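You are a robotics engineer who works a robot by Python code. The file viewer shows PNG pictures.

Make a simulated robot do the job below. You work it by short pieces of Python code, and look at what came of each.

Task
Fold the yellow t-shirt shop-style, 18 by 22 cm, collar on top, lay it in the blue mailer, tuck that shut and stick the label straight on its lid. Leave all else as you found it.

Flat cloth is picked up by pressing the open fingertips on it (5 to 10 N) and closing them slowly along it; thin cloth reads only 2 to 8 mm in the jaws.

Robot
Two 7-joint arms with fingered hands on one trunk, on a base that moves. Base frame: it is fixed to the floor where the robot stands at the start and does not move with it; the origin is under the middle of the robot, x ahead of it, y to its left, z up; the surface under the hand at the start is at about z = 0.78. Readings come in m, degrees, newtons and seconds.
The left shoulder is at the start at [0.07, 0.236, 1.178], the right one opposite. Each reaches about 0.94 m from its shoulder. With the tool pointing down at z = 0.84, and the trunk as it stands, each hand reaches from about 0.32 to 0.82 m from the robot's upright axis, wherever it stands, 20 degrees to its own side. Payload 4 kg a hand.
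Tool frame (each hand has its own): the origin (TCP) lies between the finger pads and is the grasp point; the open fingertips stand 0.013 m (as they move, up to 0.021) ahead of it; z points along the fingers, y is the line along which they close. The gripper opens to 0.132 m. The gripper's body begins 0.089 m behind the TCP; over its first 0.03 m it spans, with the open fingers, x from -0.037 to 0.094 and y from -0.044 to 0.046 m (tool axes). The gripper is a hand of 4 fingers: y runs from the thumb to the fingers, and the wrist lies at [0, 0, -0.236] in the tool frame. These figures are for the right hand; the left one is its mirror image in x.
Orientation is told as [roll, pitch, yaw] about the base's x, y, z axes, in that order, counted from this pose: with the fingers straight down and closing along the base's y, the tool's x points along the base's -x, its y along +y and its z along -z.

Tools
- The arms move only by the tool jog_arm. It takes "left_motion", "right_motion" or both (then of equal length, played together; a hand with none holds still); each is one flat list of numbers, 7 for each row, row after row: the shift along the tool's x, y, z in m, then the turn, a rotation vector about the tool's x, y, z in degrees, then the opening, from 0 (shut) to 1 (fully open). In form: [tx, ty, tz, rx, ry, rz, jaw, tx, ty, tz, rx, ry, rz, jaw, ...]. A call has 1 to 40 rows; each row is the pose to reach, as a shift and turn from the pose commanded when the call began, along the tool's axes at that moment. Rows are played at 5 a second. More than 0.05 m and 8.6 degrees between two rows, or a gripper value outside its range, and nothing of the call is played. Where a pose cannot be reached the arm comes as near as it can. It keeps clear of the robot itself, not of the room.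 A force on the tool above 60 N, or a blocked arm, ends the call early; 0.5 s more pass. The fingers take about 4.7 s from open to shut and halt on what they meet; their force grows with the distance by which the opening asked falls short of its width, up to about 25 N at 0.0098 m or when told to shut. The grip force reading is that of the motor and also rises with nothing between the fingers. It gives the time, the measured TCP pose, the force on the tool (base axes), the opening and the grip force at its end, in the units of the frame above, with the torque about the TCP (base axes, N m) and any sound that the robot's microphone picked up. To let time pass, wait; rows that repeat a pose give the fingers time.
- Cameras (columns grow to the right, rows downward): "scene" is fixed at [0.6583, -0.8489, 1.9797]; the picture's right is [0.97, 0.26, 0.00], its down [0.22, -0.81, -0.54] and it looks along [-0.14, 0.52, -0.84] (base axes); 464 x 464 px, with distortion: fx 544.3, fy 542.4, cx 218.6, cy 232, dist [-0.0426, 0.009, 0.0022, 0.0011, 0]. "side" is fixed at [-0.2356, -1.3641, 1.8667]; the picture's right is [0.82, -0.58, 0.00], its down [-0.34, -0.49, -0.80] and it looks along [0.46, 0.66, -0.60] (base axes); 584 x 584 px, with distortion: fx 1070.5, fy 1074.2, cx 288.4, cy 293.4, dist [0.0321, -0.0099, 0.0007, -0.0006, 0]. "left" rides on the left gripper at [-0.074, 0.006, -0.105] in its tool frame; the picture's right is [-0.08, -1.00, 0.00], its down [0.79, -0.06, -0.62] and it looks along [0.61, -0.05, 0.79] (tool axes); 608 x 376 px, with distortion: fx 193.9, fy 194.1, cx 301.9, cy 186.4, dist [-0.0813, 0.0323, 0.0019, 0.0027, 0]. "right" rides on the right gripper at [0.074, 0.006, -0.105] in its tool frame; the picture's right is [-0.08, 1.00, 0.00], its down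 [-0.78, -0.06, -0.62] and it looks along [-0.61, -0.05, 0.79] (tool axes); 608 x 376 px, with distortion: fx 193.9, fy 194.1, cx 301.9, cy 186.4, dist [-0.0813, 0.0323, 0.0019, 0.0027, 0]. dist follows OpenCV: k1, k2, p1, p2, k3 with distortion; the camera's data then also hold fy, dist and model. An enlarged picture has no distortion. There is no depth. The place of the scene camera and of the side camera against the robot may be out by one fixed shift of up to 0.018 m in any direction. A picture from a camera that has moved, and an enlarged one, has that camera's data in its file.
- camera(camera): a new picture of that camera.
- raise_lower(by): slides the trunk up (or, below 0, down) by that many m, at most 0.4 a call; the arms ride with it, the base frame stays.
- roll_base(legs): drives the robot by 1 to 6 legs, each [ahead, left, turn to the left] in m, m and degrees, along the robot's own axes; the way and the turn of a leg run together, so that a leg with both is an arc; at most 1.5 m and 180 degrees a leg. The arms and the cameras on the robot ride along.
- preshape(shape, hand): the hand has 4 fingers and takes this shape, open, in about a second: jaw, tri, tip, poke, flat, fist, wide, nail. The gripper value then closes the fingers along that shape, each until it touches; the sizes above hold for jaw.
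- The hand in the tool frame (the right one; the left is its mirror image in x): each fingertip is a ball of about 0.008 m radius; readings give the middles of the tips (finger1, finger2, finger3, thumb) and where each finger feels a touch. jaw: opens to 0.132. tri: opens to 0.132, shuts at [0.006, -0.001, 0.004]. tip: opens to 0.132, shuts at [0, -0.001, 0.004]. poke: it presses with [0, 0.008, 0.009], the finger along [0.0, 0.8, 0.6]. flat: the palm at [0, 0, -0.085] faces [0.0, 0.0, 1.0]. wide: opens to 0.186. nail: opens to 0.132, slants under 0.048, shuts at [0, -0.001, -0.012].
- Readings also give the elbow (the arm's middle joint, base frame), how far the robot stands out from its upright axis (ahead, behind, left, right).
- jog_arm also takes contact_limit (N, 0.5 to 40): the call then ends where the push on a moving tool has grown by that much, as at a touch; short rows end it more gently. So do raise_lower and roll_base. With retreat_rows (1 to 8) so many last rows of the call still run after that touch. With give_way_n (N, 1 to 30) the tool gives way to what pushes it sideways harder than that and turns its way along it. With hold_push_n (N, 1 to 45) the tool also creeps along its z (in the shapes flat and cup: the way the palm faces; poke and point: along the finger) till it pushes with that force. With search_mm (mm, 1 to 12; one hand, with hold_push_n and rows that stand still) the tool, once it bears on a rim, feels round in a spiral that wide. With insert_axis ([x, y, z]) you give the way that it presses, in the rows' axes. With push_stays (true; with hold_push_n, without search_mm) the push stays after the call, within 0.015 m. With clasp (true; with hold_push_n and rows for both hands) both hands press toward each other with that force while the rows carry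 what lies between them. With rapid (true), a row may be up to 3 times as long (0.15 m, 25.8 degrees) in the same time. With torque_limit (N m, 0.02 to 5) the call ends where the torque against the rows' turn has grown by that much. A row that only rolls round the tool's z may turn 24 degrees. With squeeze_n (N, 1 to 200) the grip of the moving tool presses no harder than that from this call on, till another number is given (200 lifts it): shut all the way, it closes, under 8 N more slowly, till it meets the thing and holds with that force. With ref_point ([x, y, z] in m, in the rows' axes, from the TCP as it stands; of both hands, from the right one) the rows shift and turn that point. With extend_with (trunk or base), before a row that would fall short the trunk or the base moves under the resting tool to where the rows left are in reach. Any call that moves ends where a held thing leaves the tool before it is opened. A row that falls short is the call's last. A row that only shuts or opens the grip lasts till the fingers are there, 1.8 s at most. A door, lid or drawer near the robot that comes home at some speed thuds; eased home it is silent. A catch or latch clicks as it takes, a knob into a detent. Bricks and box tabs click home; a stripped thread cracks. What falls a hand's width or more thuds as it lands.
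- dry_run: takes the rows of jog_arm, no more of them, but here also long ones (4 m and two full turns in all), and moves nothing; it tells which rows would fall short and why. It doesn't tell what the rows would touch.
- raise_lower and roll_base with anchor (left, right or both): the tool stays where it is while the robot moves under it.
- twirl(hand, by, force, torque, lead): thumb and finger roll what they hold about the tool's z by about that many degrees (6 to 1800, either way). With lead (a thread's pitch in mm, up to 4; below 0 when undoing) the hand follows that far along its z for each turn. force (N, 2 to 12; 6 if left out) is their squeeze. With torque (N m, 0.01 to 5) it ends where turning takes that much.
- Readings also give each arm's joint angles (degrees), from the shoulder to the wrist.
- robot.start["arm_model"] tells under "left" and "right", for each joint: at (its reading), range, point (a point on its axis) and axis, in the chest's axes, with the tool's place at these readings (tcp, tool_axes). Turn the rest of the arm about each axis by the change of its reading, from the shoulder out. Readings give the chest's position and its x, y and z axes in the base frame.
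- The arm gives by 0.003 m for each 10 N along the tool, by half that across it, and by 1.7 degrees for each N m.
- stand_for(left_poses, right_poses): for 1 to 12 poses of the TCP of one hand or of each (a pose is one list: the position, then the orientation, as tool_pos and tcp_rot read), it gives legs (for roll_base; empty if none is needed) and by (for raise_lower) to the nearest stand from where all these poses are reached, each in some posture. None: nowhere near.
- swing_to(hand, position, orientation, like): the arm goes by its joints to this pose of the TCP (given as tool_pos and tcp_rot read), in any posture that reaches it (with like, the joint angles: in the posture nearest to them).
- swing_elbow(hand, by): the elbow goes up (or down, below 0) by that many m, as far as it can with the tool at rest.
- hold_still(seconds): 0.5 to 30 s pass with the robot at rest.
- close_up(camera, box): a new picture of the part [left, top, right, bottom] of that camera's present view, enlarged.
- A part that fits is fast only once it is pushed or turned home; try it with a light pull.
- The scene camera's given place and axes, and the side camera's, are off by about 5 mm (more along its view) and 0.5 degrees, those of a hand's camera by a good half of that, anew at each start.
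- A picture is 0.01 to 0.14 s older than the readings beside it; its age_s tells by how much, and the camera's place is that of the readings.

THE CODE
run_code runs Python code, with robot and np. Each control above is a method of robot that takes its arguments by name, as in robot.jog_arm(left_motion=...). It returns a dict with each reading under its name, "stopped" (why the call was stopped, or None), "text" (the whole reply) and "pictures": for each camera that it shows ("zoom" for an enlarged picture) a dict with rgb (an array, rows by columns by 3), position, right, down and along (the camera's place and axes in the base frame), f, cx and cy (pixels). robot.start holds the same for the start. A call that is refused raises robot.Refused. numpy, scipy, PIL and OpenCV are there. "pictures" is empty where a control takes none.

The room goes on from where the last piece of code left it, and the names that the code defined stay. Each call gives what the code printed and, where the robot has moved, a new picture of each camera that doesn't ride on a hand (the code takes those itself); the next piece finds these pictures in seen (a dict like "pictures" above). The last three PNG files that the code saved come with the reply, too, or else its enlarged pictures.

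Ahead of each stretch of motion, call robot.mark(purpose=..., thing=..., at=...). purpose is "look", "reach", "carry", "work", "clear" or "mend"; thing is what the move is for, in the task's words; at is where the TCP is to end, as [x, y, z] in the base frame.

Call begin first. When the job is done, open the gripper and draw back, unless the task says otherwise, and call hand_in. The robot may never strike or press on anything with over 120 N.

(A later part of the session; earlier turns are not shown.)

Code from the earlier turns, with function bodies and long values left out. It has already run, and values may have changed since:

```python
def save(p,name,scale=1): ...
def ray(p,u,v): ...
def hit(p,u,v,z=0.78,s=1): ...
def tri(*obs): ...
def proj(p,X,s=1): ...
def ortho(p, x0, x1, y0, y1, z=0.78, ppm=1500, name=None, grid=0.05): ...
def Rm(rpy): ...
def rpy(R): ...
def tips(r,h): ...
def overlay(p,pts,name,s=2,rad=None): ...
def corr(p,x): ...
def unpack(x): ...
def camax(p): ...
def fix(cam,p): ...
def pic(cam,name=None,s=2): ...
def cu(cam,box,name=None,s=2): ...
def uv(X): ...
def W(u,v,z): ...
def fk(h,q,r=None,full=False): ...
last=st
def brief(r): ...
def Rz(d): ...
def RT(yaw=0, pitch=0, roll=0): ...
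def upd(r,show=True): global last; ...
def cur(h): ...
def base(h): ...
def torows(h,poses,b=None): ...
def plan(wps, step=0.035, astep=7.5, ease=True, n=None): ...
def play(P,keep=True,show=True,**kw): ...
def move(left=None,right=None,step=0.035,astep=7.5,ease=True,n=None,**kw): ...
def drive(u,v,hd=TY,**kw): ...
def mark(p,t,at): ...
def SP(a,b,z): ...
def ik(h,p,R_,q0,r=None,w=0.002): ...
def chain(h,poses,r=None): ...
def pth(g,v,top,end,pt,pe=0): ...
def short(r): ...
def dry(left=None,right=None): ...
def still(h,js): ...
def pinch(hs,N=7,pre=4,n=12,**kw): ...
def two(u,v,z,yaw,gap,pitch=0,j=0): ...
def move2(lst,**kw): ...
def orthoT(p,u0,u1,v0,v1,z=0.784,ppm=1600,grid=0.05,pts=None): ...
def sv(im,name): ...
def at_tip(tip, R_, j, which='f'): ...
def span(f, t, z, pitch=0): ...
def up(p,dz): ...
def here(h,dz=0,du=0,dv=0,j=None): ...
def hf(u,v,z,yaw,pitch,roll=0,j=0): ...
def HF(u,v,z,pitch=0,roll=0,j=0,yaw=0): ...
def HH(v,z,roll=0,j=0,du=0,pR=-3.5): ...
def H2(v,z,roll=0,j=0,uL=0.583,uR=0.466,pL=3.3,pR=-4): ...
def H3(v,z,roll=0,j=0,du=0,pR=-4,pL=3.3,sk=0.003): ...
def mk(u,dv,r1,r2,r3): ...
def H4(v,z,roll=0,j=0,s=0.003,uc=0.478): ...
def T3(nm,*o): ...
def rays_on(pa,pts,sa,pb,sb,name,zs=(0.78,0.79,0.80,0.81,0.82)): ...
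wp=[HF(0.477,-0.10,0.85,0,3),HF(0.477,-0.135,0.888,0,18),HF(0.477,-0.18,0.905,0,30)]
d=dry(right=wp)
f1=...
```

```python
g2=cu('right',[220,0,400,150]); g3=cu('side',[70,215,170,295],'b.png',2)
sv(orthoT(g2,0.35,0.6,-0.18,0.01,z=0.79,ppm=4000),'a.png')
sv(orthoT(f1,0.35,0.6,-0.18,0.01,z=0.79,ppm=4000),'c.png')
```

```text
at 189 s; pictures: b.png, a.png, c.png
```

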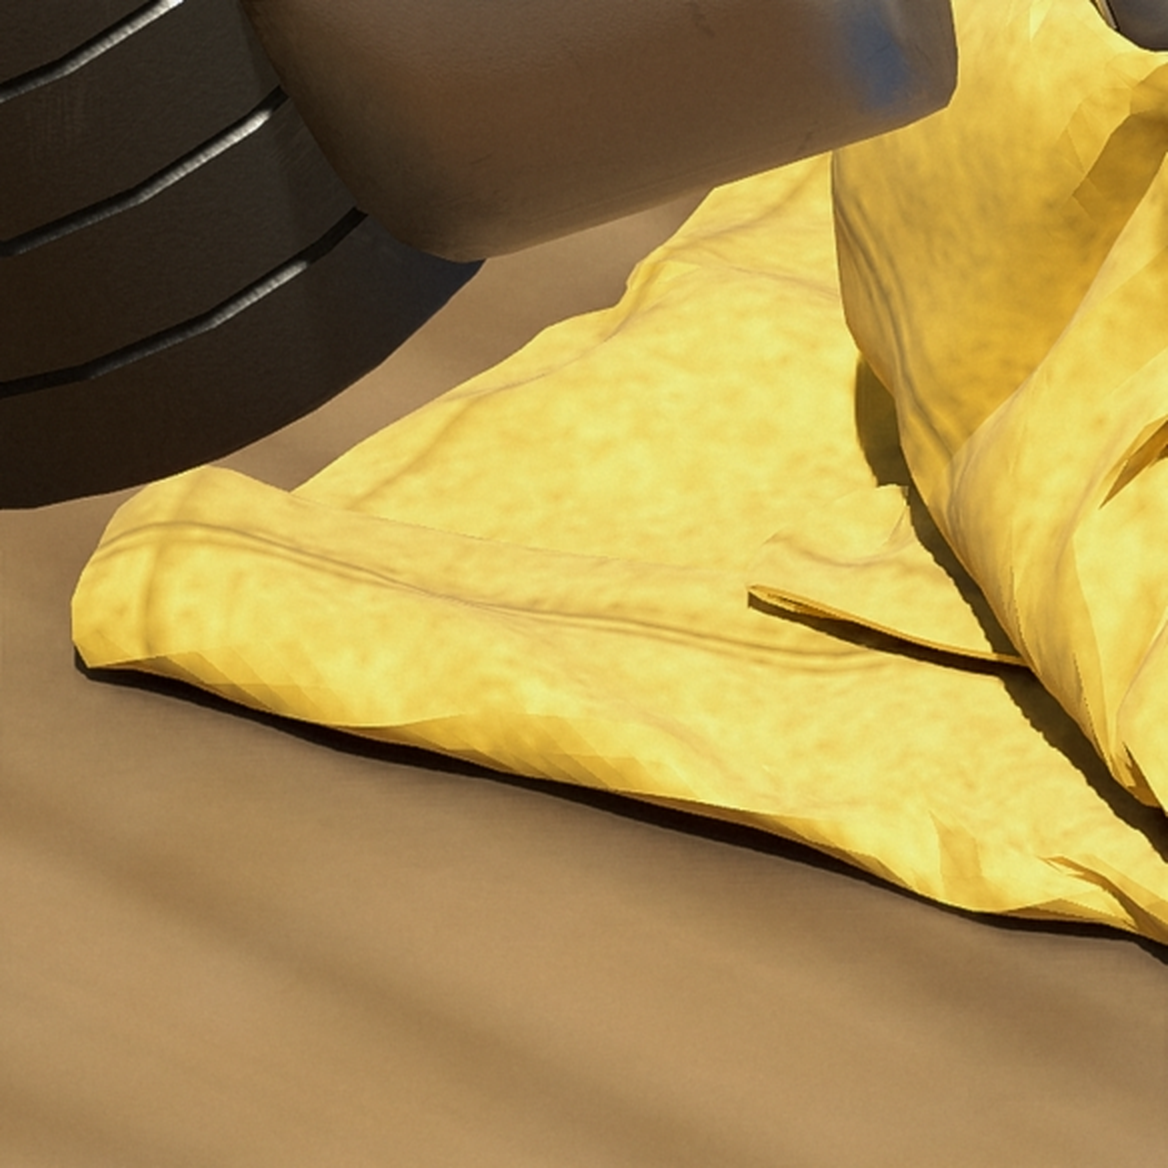

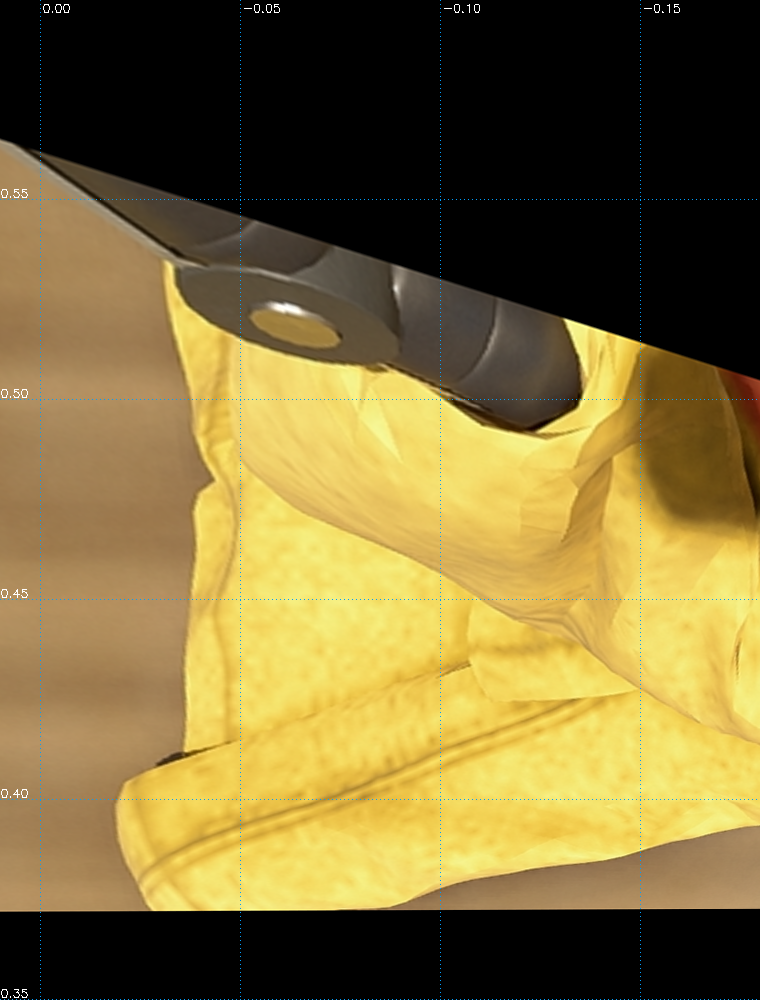

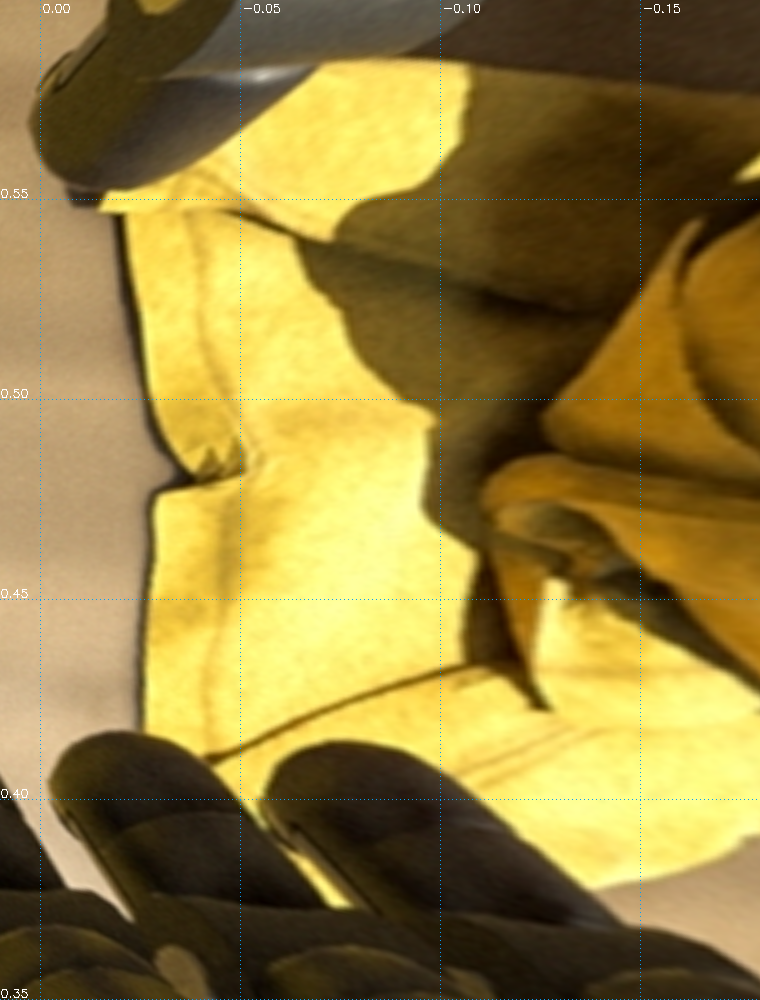

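```python
p0,R0_,j0=span((0.379,-0.057),(0.428,-0.047),0.83)
print(uv(p0),j0)
yw=90+np.degrees(np.arctan2(0.010,0.049))
def LF(u,v,z,j,pitch=0,roll=-3,yaw=yw): return HF(u,v,z,pitch,roll,j,yaw)
uc,vc=uv(p0)[:2]
wp=[LF(0.43,0.0,0.87,0.33,2,-6,96),LF(uc,vc,0.822,j0,3)]
d=dry(left=wp)
if 'every row' in d['text']:
    mark('mend','yellow t-shirt',wp[-1][0])
    move(left=wp,step=0.025)
    T=tips(last,'left'); print(np.array([uv(t) for t in T]))
    f1=pic('left','a.png',2); f2=cu('right',[220,0,400,150],'b.png')
    sv(orthoT(f1,0.34,0.48,-0.13,0.01,z=0.792,ppm=5000,pts=T),'c.png')
```

```text
[ 0.4025 -0.0522  0.83  ] 0.24249999242575707
    every row is in reach
t 192.0 stopped: None
  left uvz [ 0.403  -0.0502  0.819 ] rpyT [  3.7   2.2 101.7] F [-0.7 -0.3 -0.1] w 0.0319 g 0.1 elb [0.4  0.23 1.22] q [ 100   23 -110  118  -68    3   16]
  right uvz [ 0.4779 -0.1802  0.9026] rpyT [30.1  0.2  0. ] F [-0.7  1.2 -0.7] w 0.0003 g 10.1 elb [ 0.32 -0.57  1.26] q [ 112   44 -119  118  -42   16   76]
[[ 0.3745 -0.0329  0.815 ]
 [ 0.38   -0.0545  0.8157]
 [ 0.3842 -0.0769  0.8164]
 [ 0.4272 -0.046   0.8137]]
at 192 s; pictures: scene, side, a.png, b.png, c.png
```

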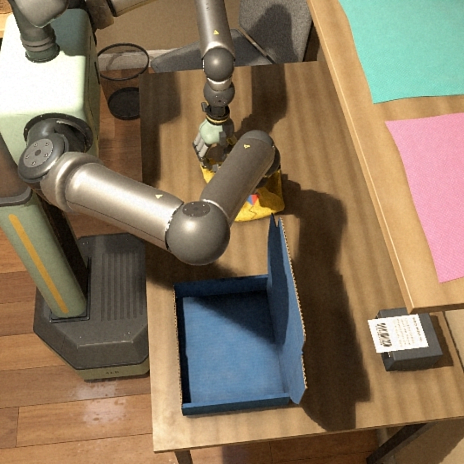

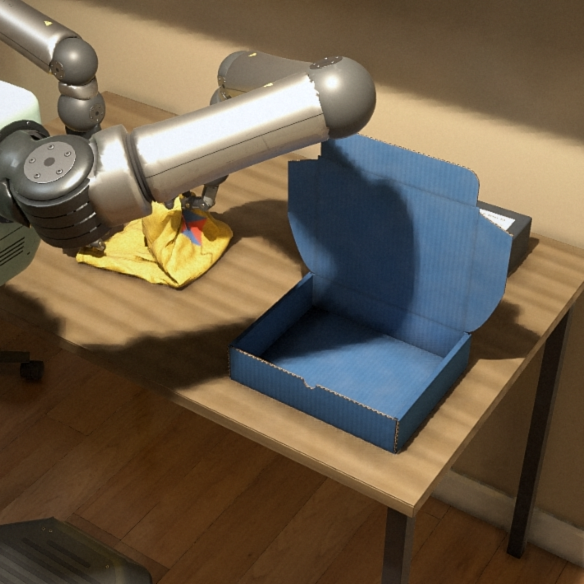

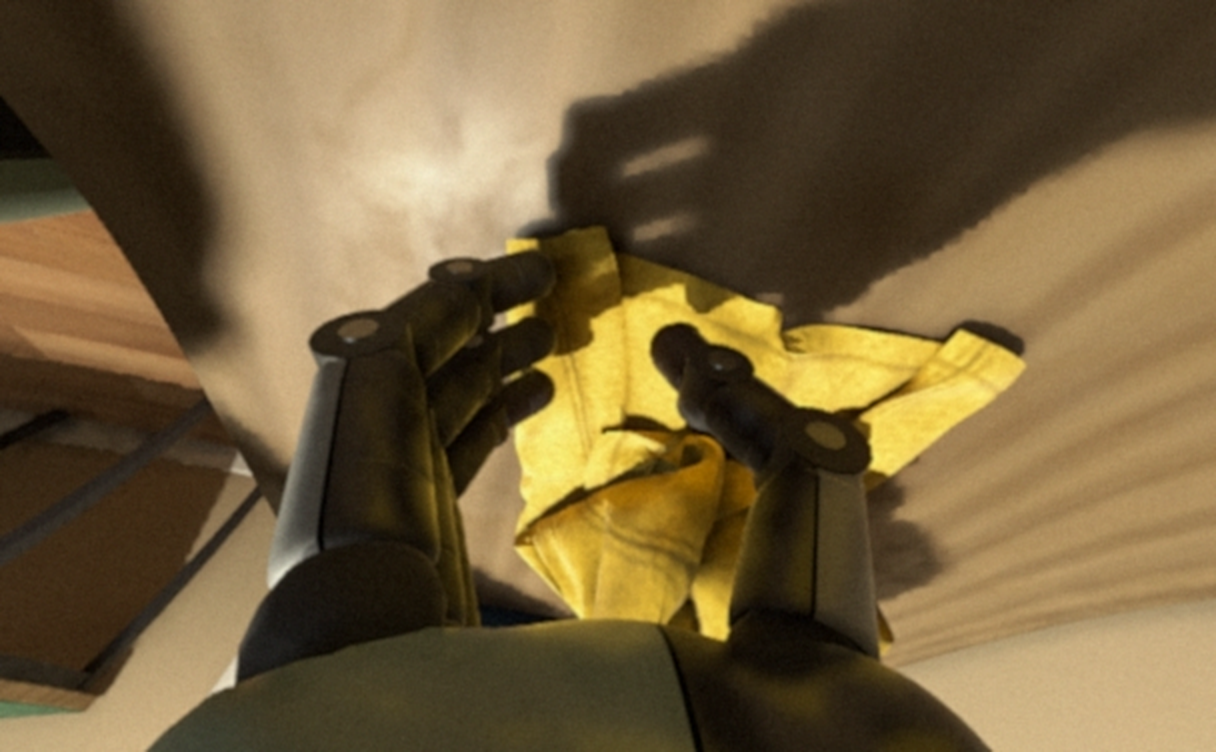

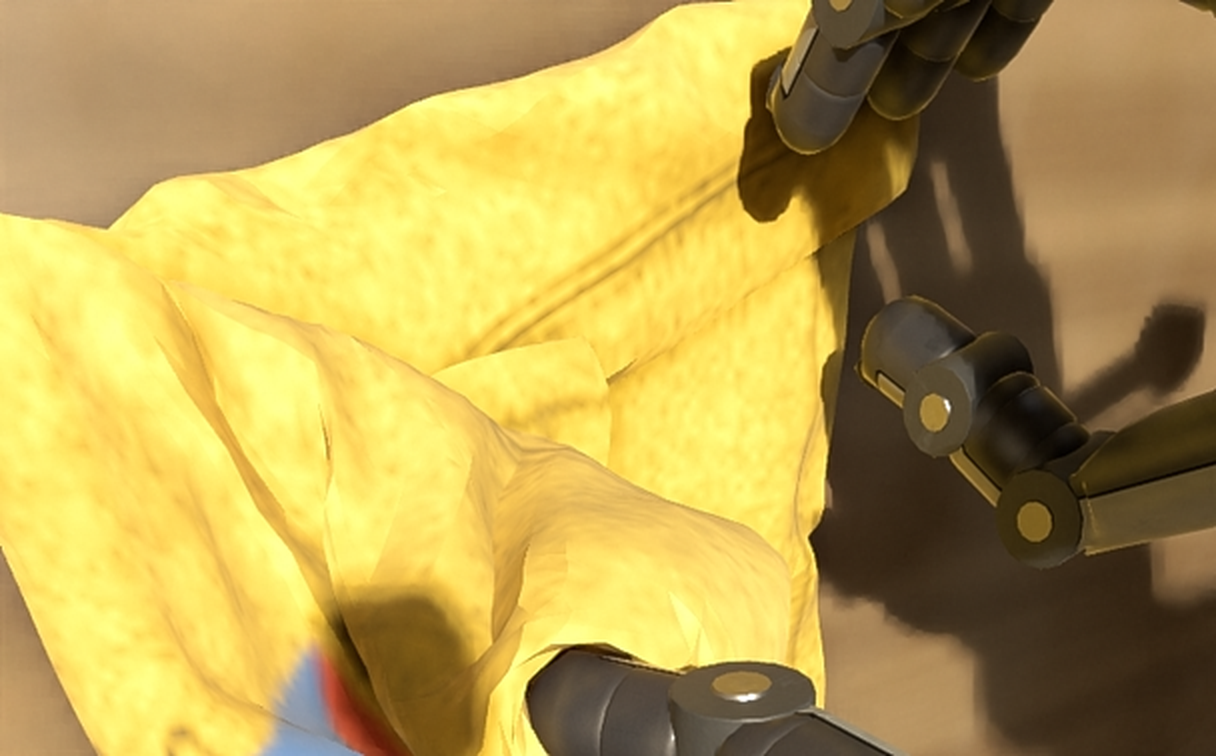

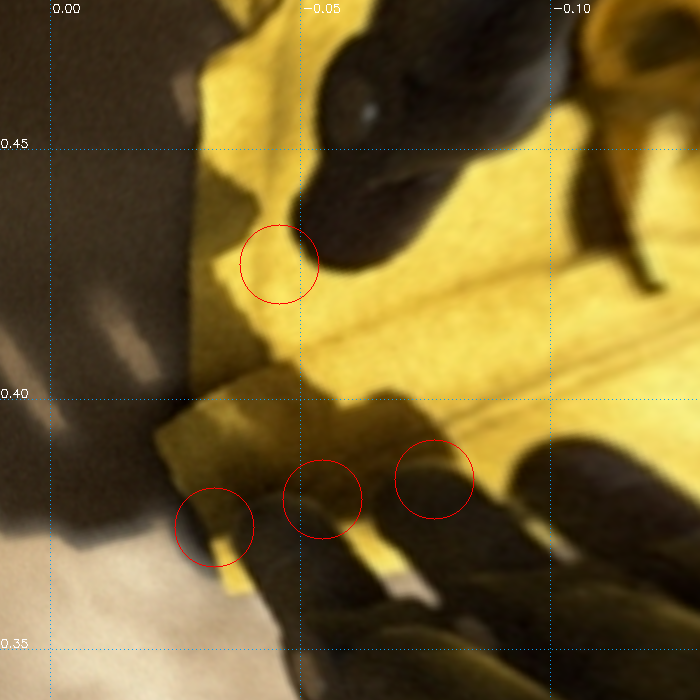

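```python
dd=np.array([0.049,0.010])/np.hypot(0.049,0.010)
a0=np.array([uc,vc-0.003])-0.003*dd; a1=a0-0.012*dd
move(left=[LF(*a0,0.802,j0,3)],step=0.012)
rows=[LF(*(a0+(a1-a0)*t),0.802,j0*(1-t),3) for t in np.linspace(0,1,8)[1:]]+[LF(*a1,0.802,0,3)]*2
play({'left':rows},squeeze_n=9)
f1=pic('left','a.png',2); f2=cu('right',[220,0,400,150],'b.png'); print(last['left_fingertips'])
```

```text
t 192.8 stopped: None
  left uvz [ 0.4002 -0.0532  0.7989] rpyT [  3.7   2.1 101.8] F [-0.4 -0.7 -0.1] w 0.0313 g 0.1 elb [0.4  0.23 1.21] q [  97   22 -111  117  -68    1   16]
  right uvz [ 0.4779 -0.1803  0.9026] rpyT [30.1  0.2  0.1] F [-0.9  1.4 -0.7] w 0.0003 g 9.5 elb [ 0.32 -0.57  1.26] q [ 112   44 -119  118  -42   16   76]
t 195.1 stopped: None
  left uvz [ 0.388  -0.0554  0.799 ] rpyT [  3.7   2.2 101.8] F [-0.1 -0.5  0.2] w 0.0092 g 8.8 elb [0.4  0.23 1.21] q [  98   21 -112  119  -67    0   18]
  right uvz [ 0.4779 -0.1802  0.9026] rpyT [30.1  0.2  0.1] F [-0.8  1.4 -0.6] w 0.0003 g 9.9 elb [ 0.32 -0.57  1.26] q [ 112   44 -119  118  -42   17   77]
[[-0.0234, 0.0081, 0.0037], [0.0003, 0.0107, 0.0035], [0.0227, 0.009, 0.0035], [-0.0003, -0.0073, 0.0013]]
at 195 s; pictures: scene, side, a.png, b.png
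```

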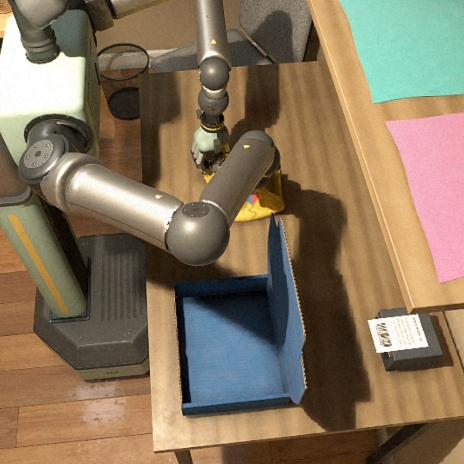

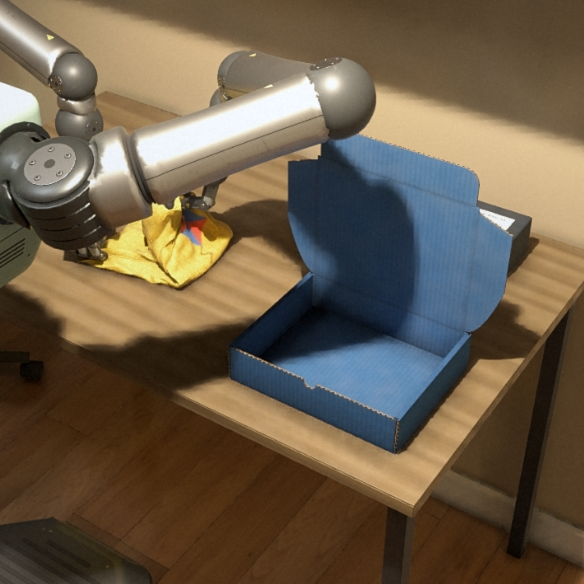

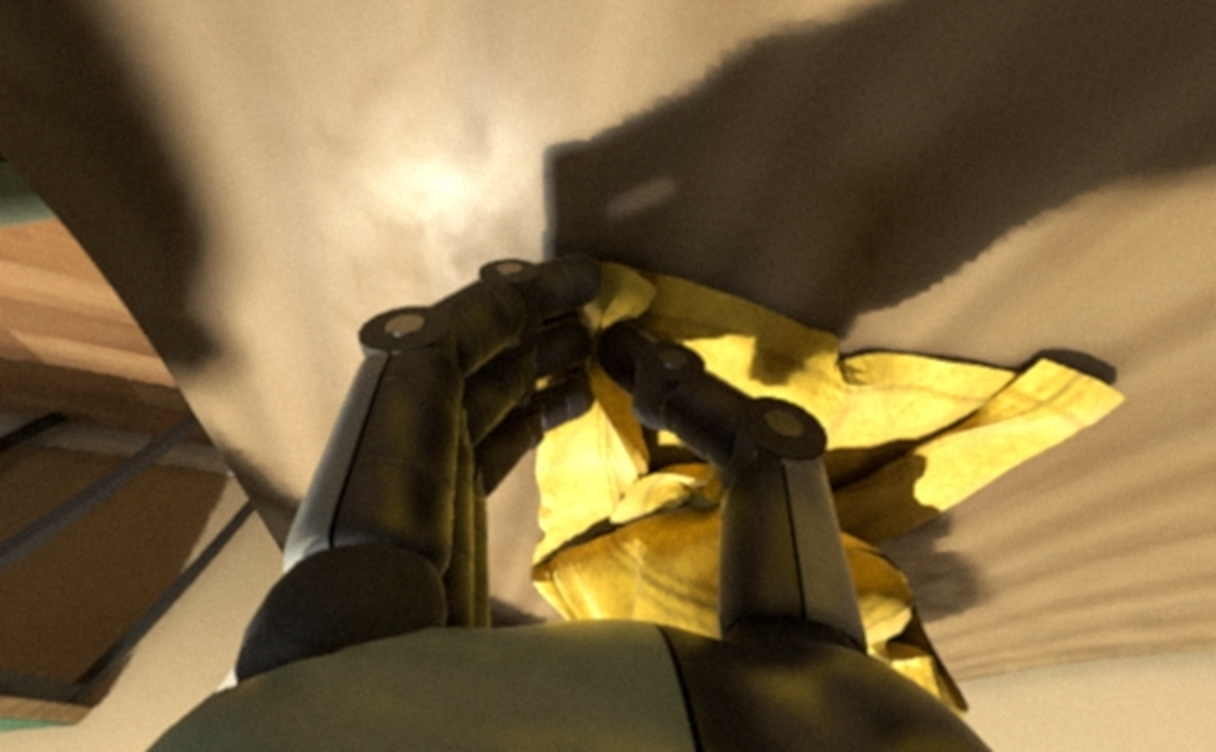

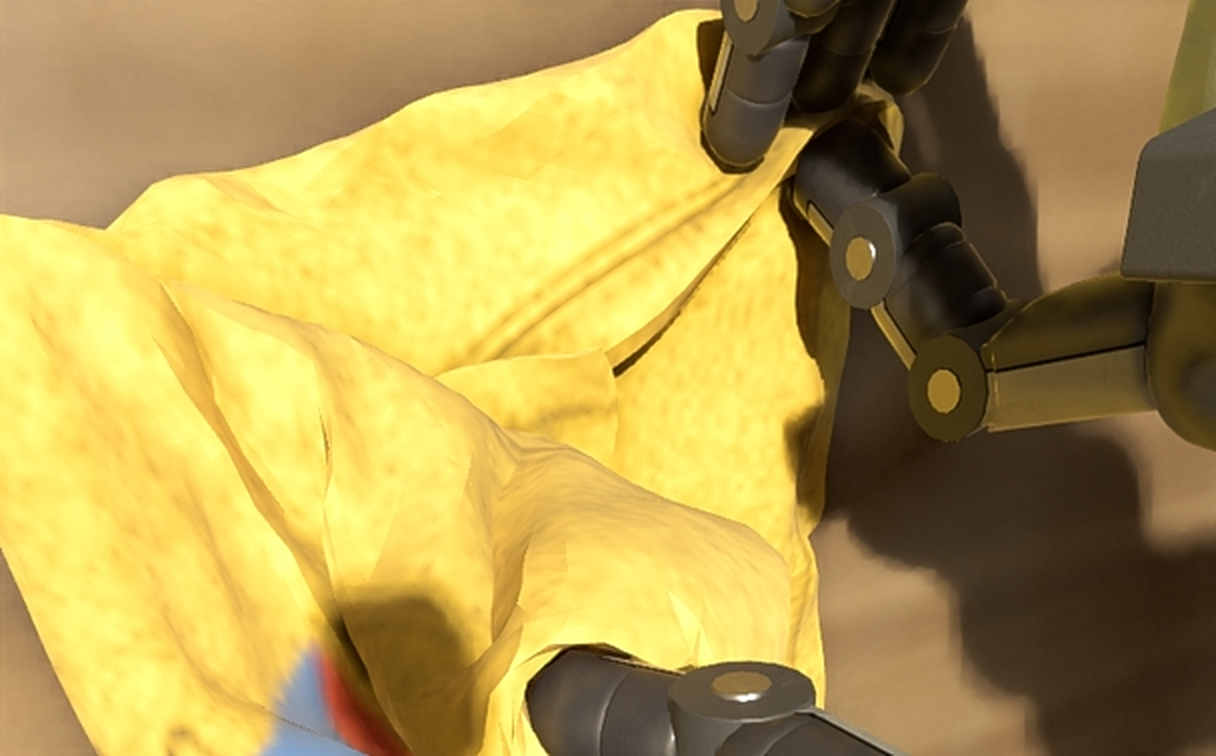

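```python
wp=[LF(0.393,-0.057,0.82,0,3,yaw=100),LF(0.41,-0.057,0.838,0,5,yaw=97),LF(0.436,-0.056,0.832,0,8,yaw=93),LF(0.455,-0.055,0.81,0,10,yaw=90)]
mark('mend','yellow t-shirt',wp[-1][0])
move(left=wp,step=0.014)
f1=pic('left','a.png',2); f2=cu('right',[220,0,400,150],'b.png'); g3=cu('side',[70,215,170,295]); print(last['left_fingertips'])
sv(orthoT(f1,0.34,0.6,-0.18,0.01,z=0.79,ppm=4000),'c.png')
```

```text
t 197.6 stopped: None
  left uvz [ 0.4548 -0.0522  0.8071] rpyT [10.1  2.5 90.4] F [-0.8 -0.2 -0.1] w 0.0035 g 9.2 elb [0.41 0.21 1.22] q [  99   19 -113  101  -68   15   -8]
  right uvz [ 0.4778 -0.1802  0.9027] rpyT [30.1  0.2  0.1] F [-0.9  1.4 -0.6] w 0.0003 g 9.9 elb [ 0.32 -0.57  1.26] q [ 112   44 -119  118  -42   16   77]
[[-0.0231, 0.0067, 0.003], [-0.0008, 0.0112, 0.0045], [0.0227, 0.0066, 0.0029], [-0.0002, -0.0061, 0.0013]]
at 198 s; pictures: scene, side, a.png, b.png, c.png
```

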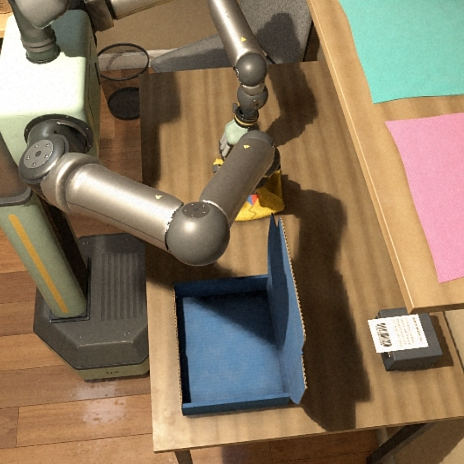

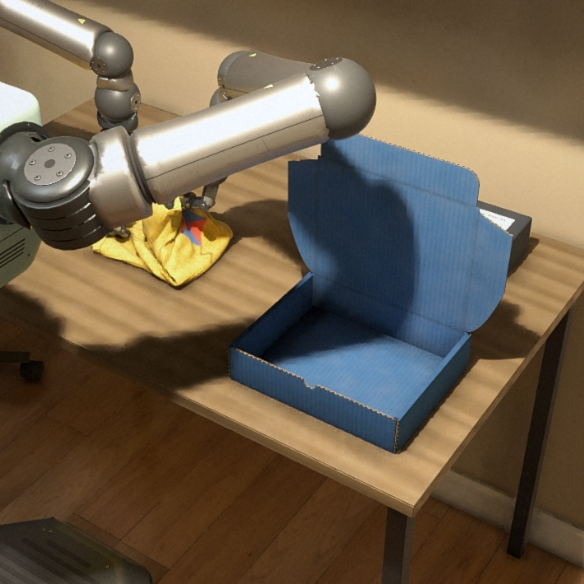

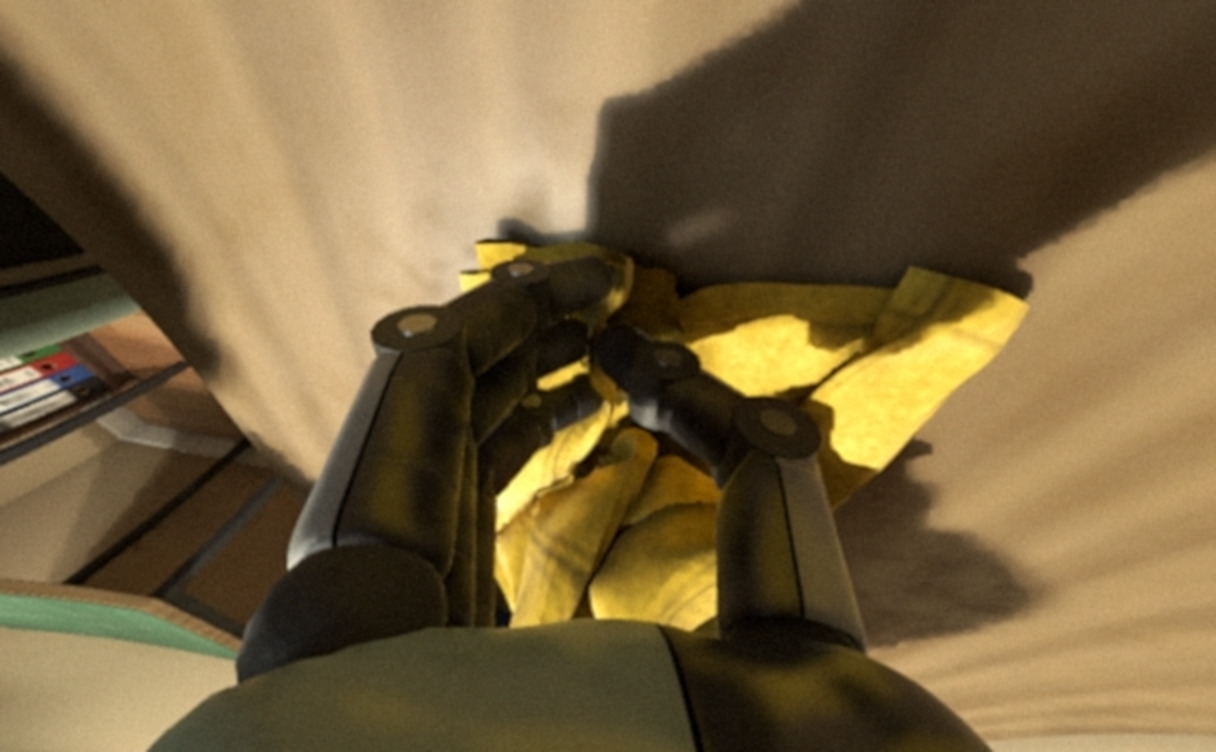

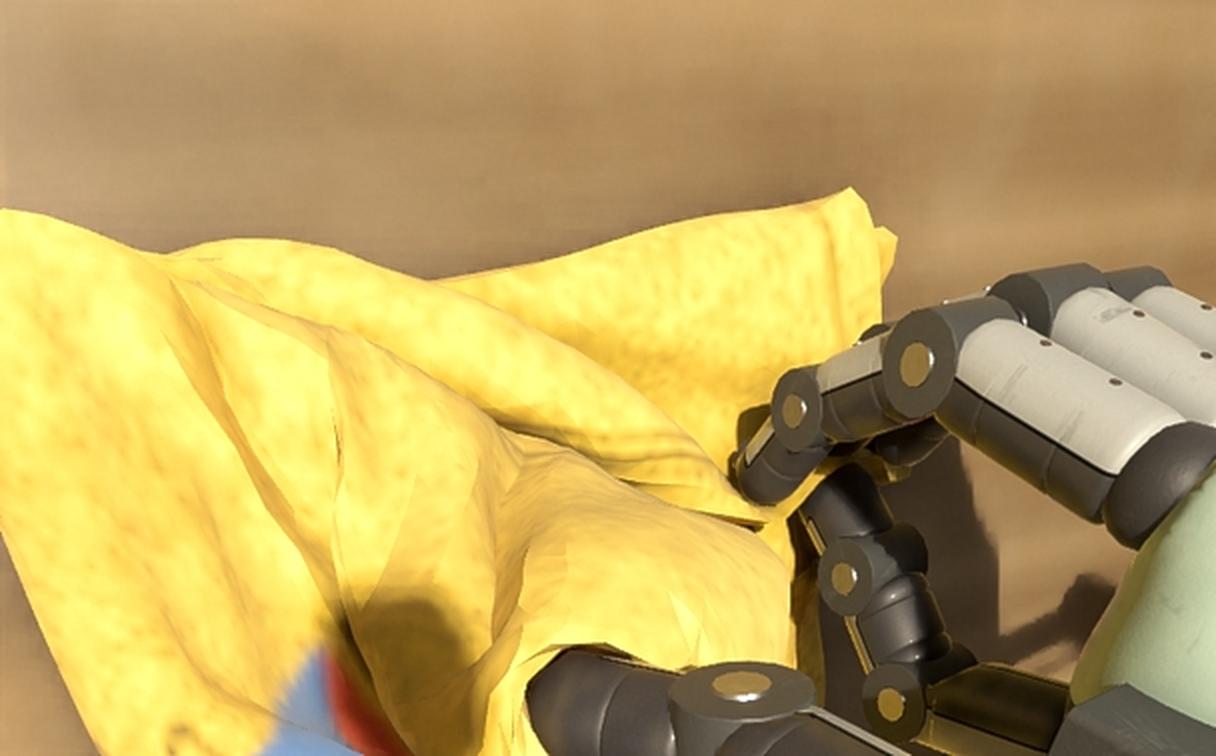

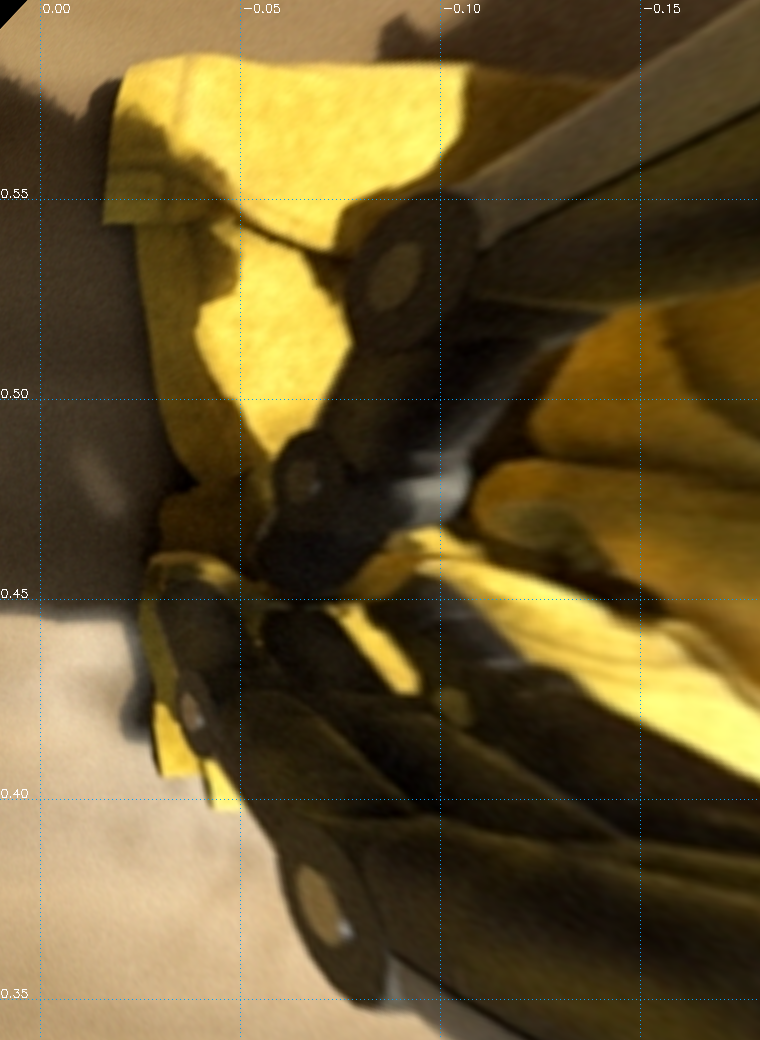

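```python
p0,R0_,j0=span((0.524,-0.057),(0.574,-0.064),0.83); uc,vc=uv(p0)[:2]; yw2=90+np.degrees(np.arctan2(-0.007,0.05)); print(uc,vc,j0,yw2)
wp=[LF(0.467,-0.055,0.81,0.1,8,yaw=90),LF(0.49,-0.055,0.809,0.22,4,yaw=88),LF(0.515,-0.055,0.815,j0,1,yaw=86),LF(uc,vc+0.003,0.823,j0,-3,yaw=yw2)]
mark('mend','yellow t-shirt',wp[-1][0])
move(left=wp,step=0.013)
T=tips(last,'left'); print(np.array([uv(t) for t in T]))
f1=pic('left','a.png',2); f2=cu('right',[220,0,400,150],'b.png')
sv(orthoT(f1,0.37,0.61,-0.15,0.01,z=0.792,ppm=4000,pts=T),'c.png')
```

```text
0.5480096582533256 -0.06036135215546554 0.24611835034437338 82.03038960567864
t 200.4 stopped: None
  left uvz [ 0.5487 -0.0548  0.8194] rpyT [-3.   2.  82.1] F [ 0.  -0.2 -0.1] w 0.0327 g 0.1 elb [0.41 0.2  1.24] q [ 102   16 -116   92  -64    8  -21]
  right uvz [ 0.4779 -0.1802  0.9026] rpyT [30.1  0.2  0.1] F [-0.9  1.3 -0.5] w 0.0003 g 10.2 elb [ 0.32 -0.57  1.26] q [ 112   44 -119  118  -42   16   76]
[[ 0.5289 -0.0293  0.8131]
 [ 0.5253 -0.0516  0.8132]
 [ 0.5213 -0.0747  0.813 ]
 [ 0.5748 -0.0582  0.8167]]
at 200 s; pictures: scene, side, a.png, b.png, c.png
```

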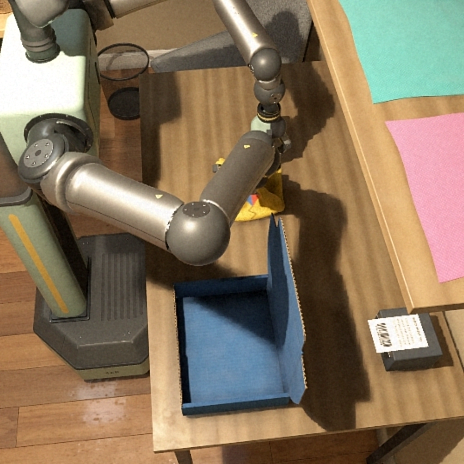

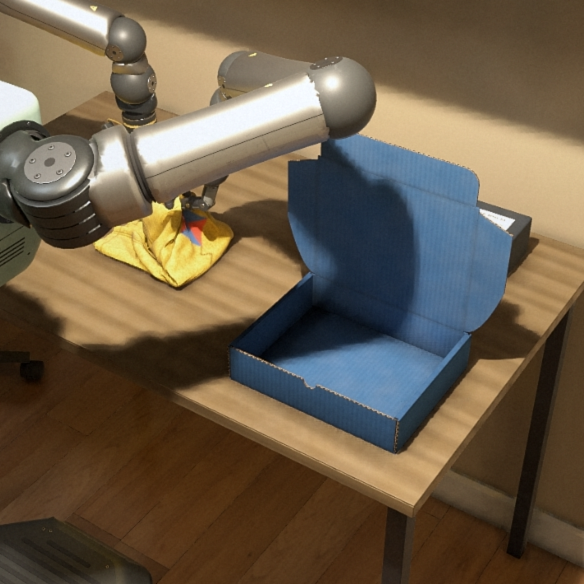

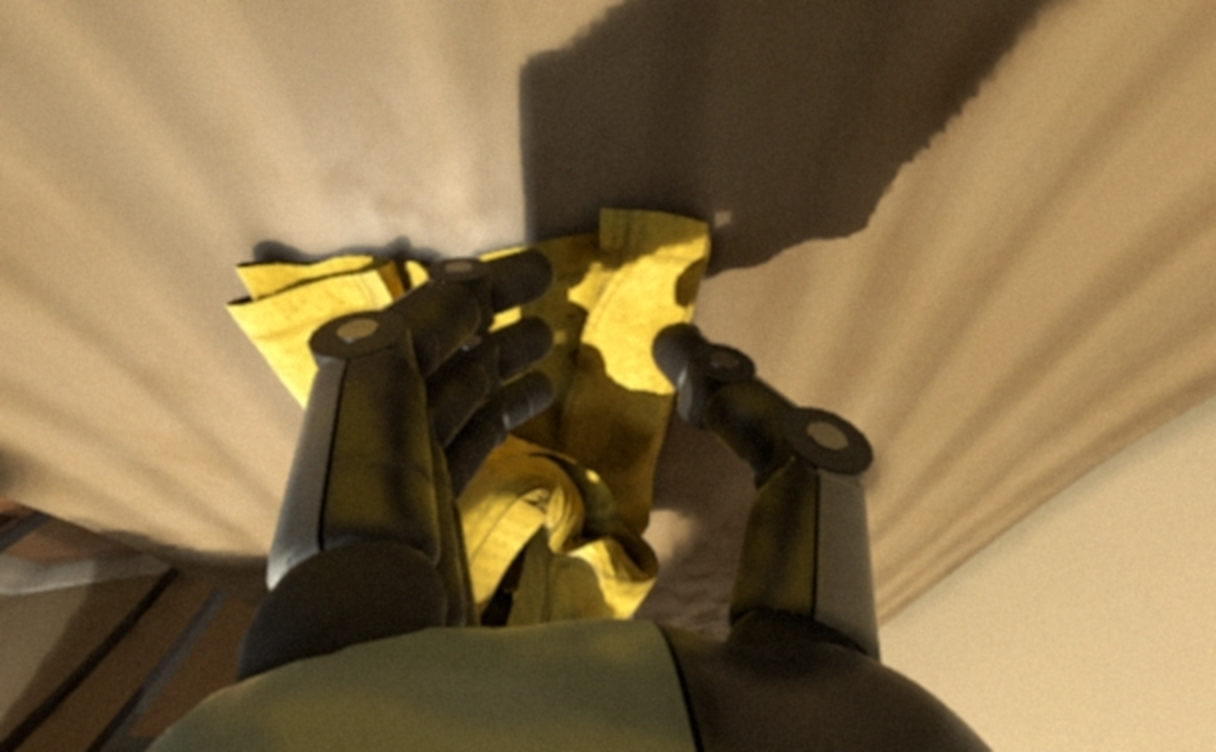

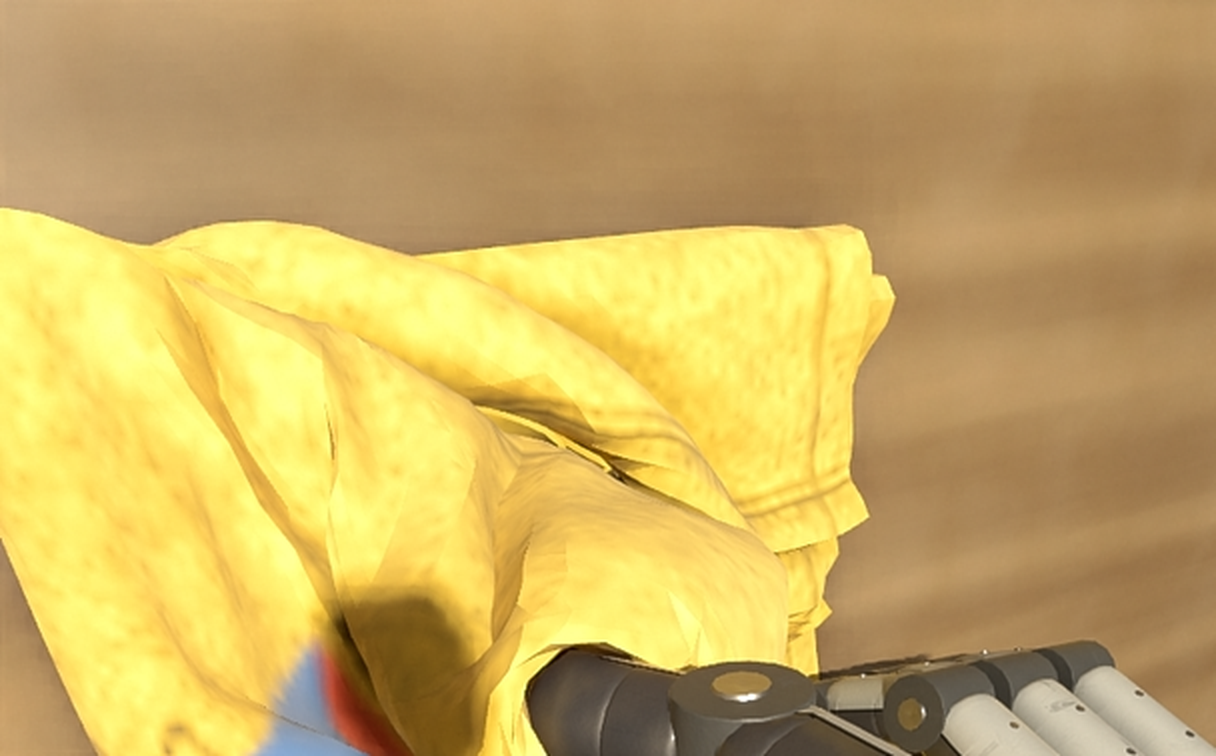

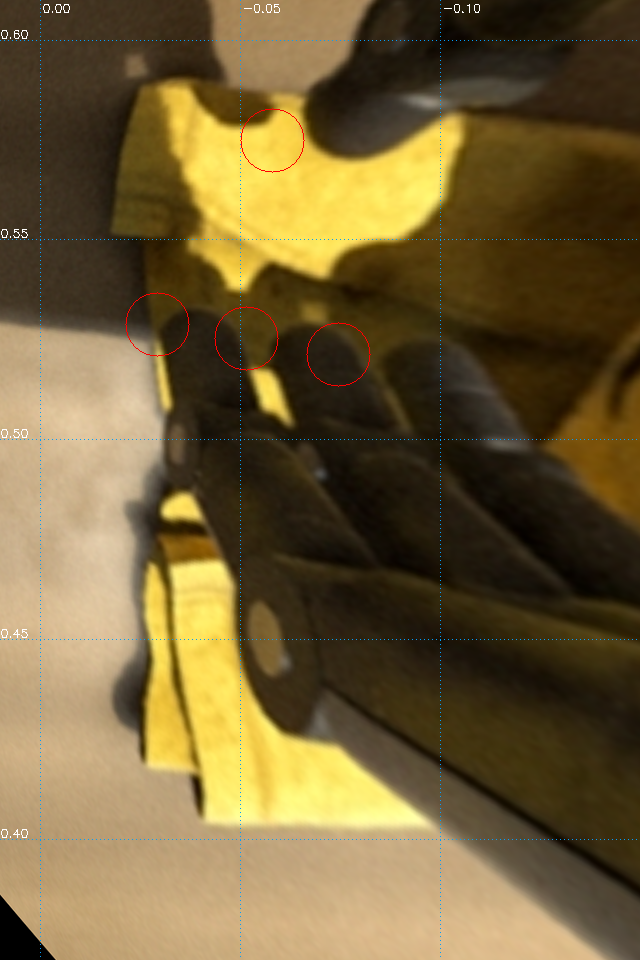

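```python
wp=[LF(0.535,-0.02,0.855,0.3,0,-12,yaw=86),LF(0.50,0.02,0.87,0.38,0,-25,yaw=90)]
d=dry(left=wp)
if 'every row' in d['text']:
    mark('clear','yellow t-shirt',wp[-1][0])
    move(left=wp,step=0.03)
    f1=cu('left',[210,90,400,280],'a.png',2); f2=cu('right',[150,20,400,230],'b.png'); f3=cu('side',[90,175,240,300],'c.png')
```

```text
every row is in reach
t 202.0 stopped: None
  left uvz [0.5007 0.0225 0.8672] rpyT [-0.  24.7 90. ] F [-0.7 -1.6  0.8] w 0.0491 g 0.1 elb [0.32 0.37 1.22] q [ 103   48 -111  112  -54   14  -24]
  right uvz [ 0.4781 -0.1797  0.9023] rpyT [30.   0.2  0. ] F [-0.9  1.4 -0.7] w 0.0003 g 10.1 elb [ 0.32 -0.57  1.26] q [ 112   44 -119  118  -42   16   76]
at 202 s; pictures: scene, side, a.png, b.png, c.png
```

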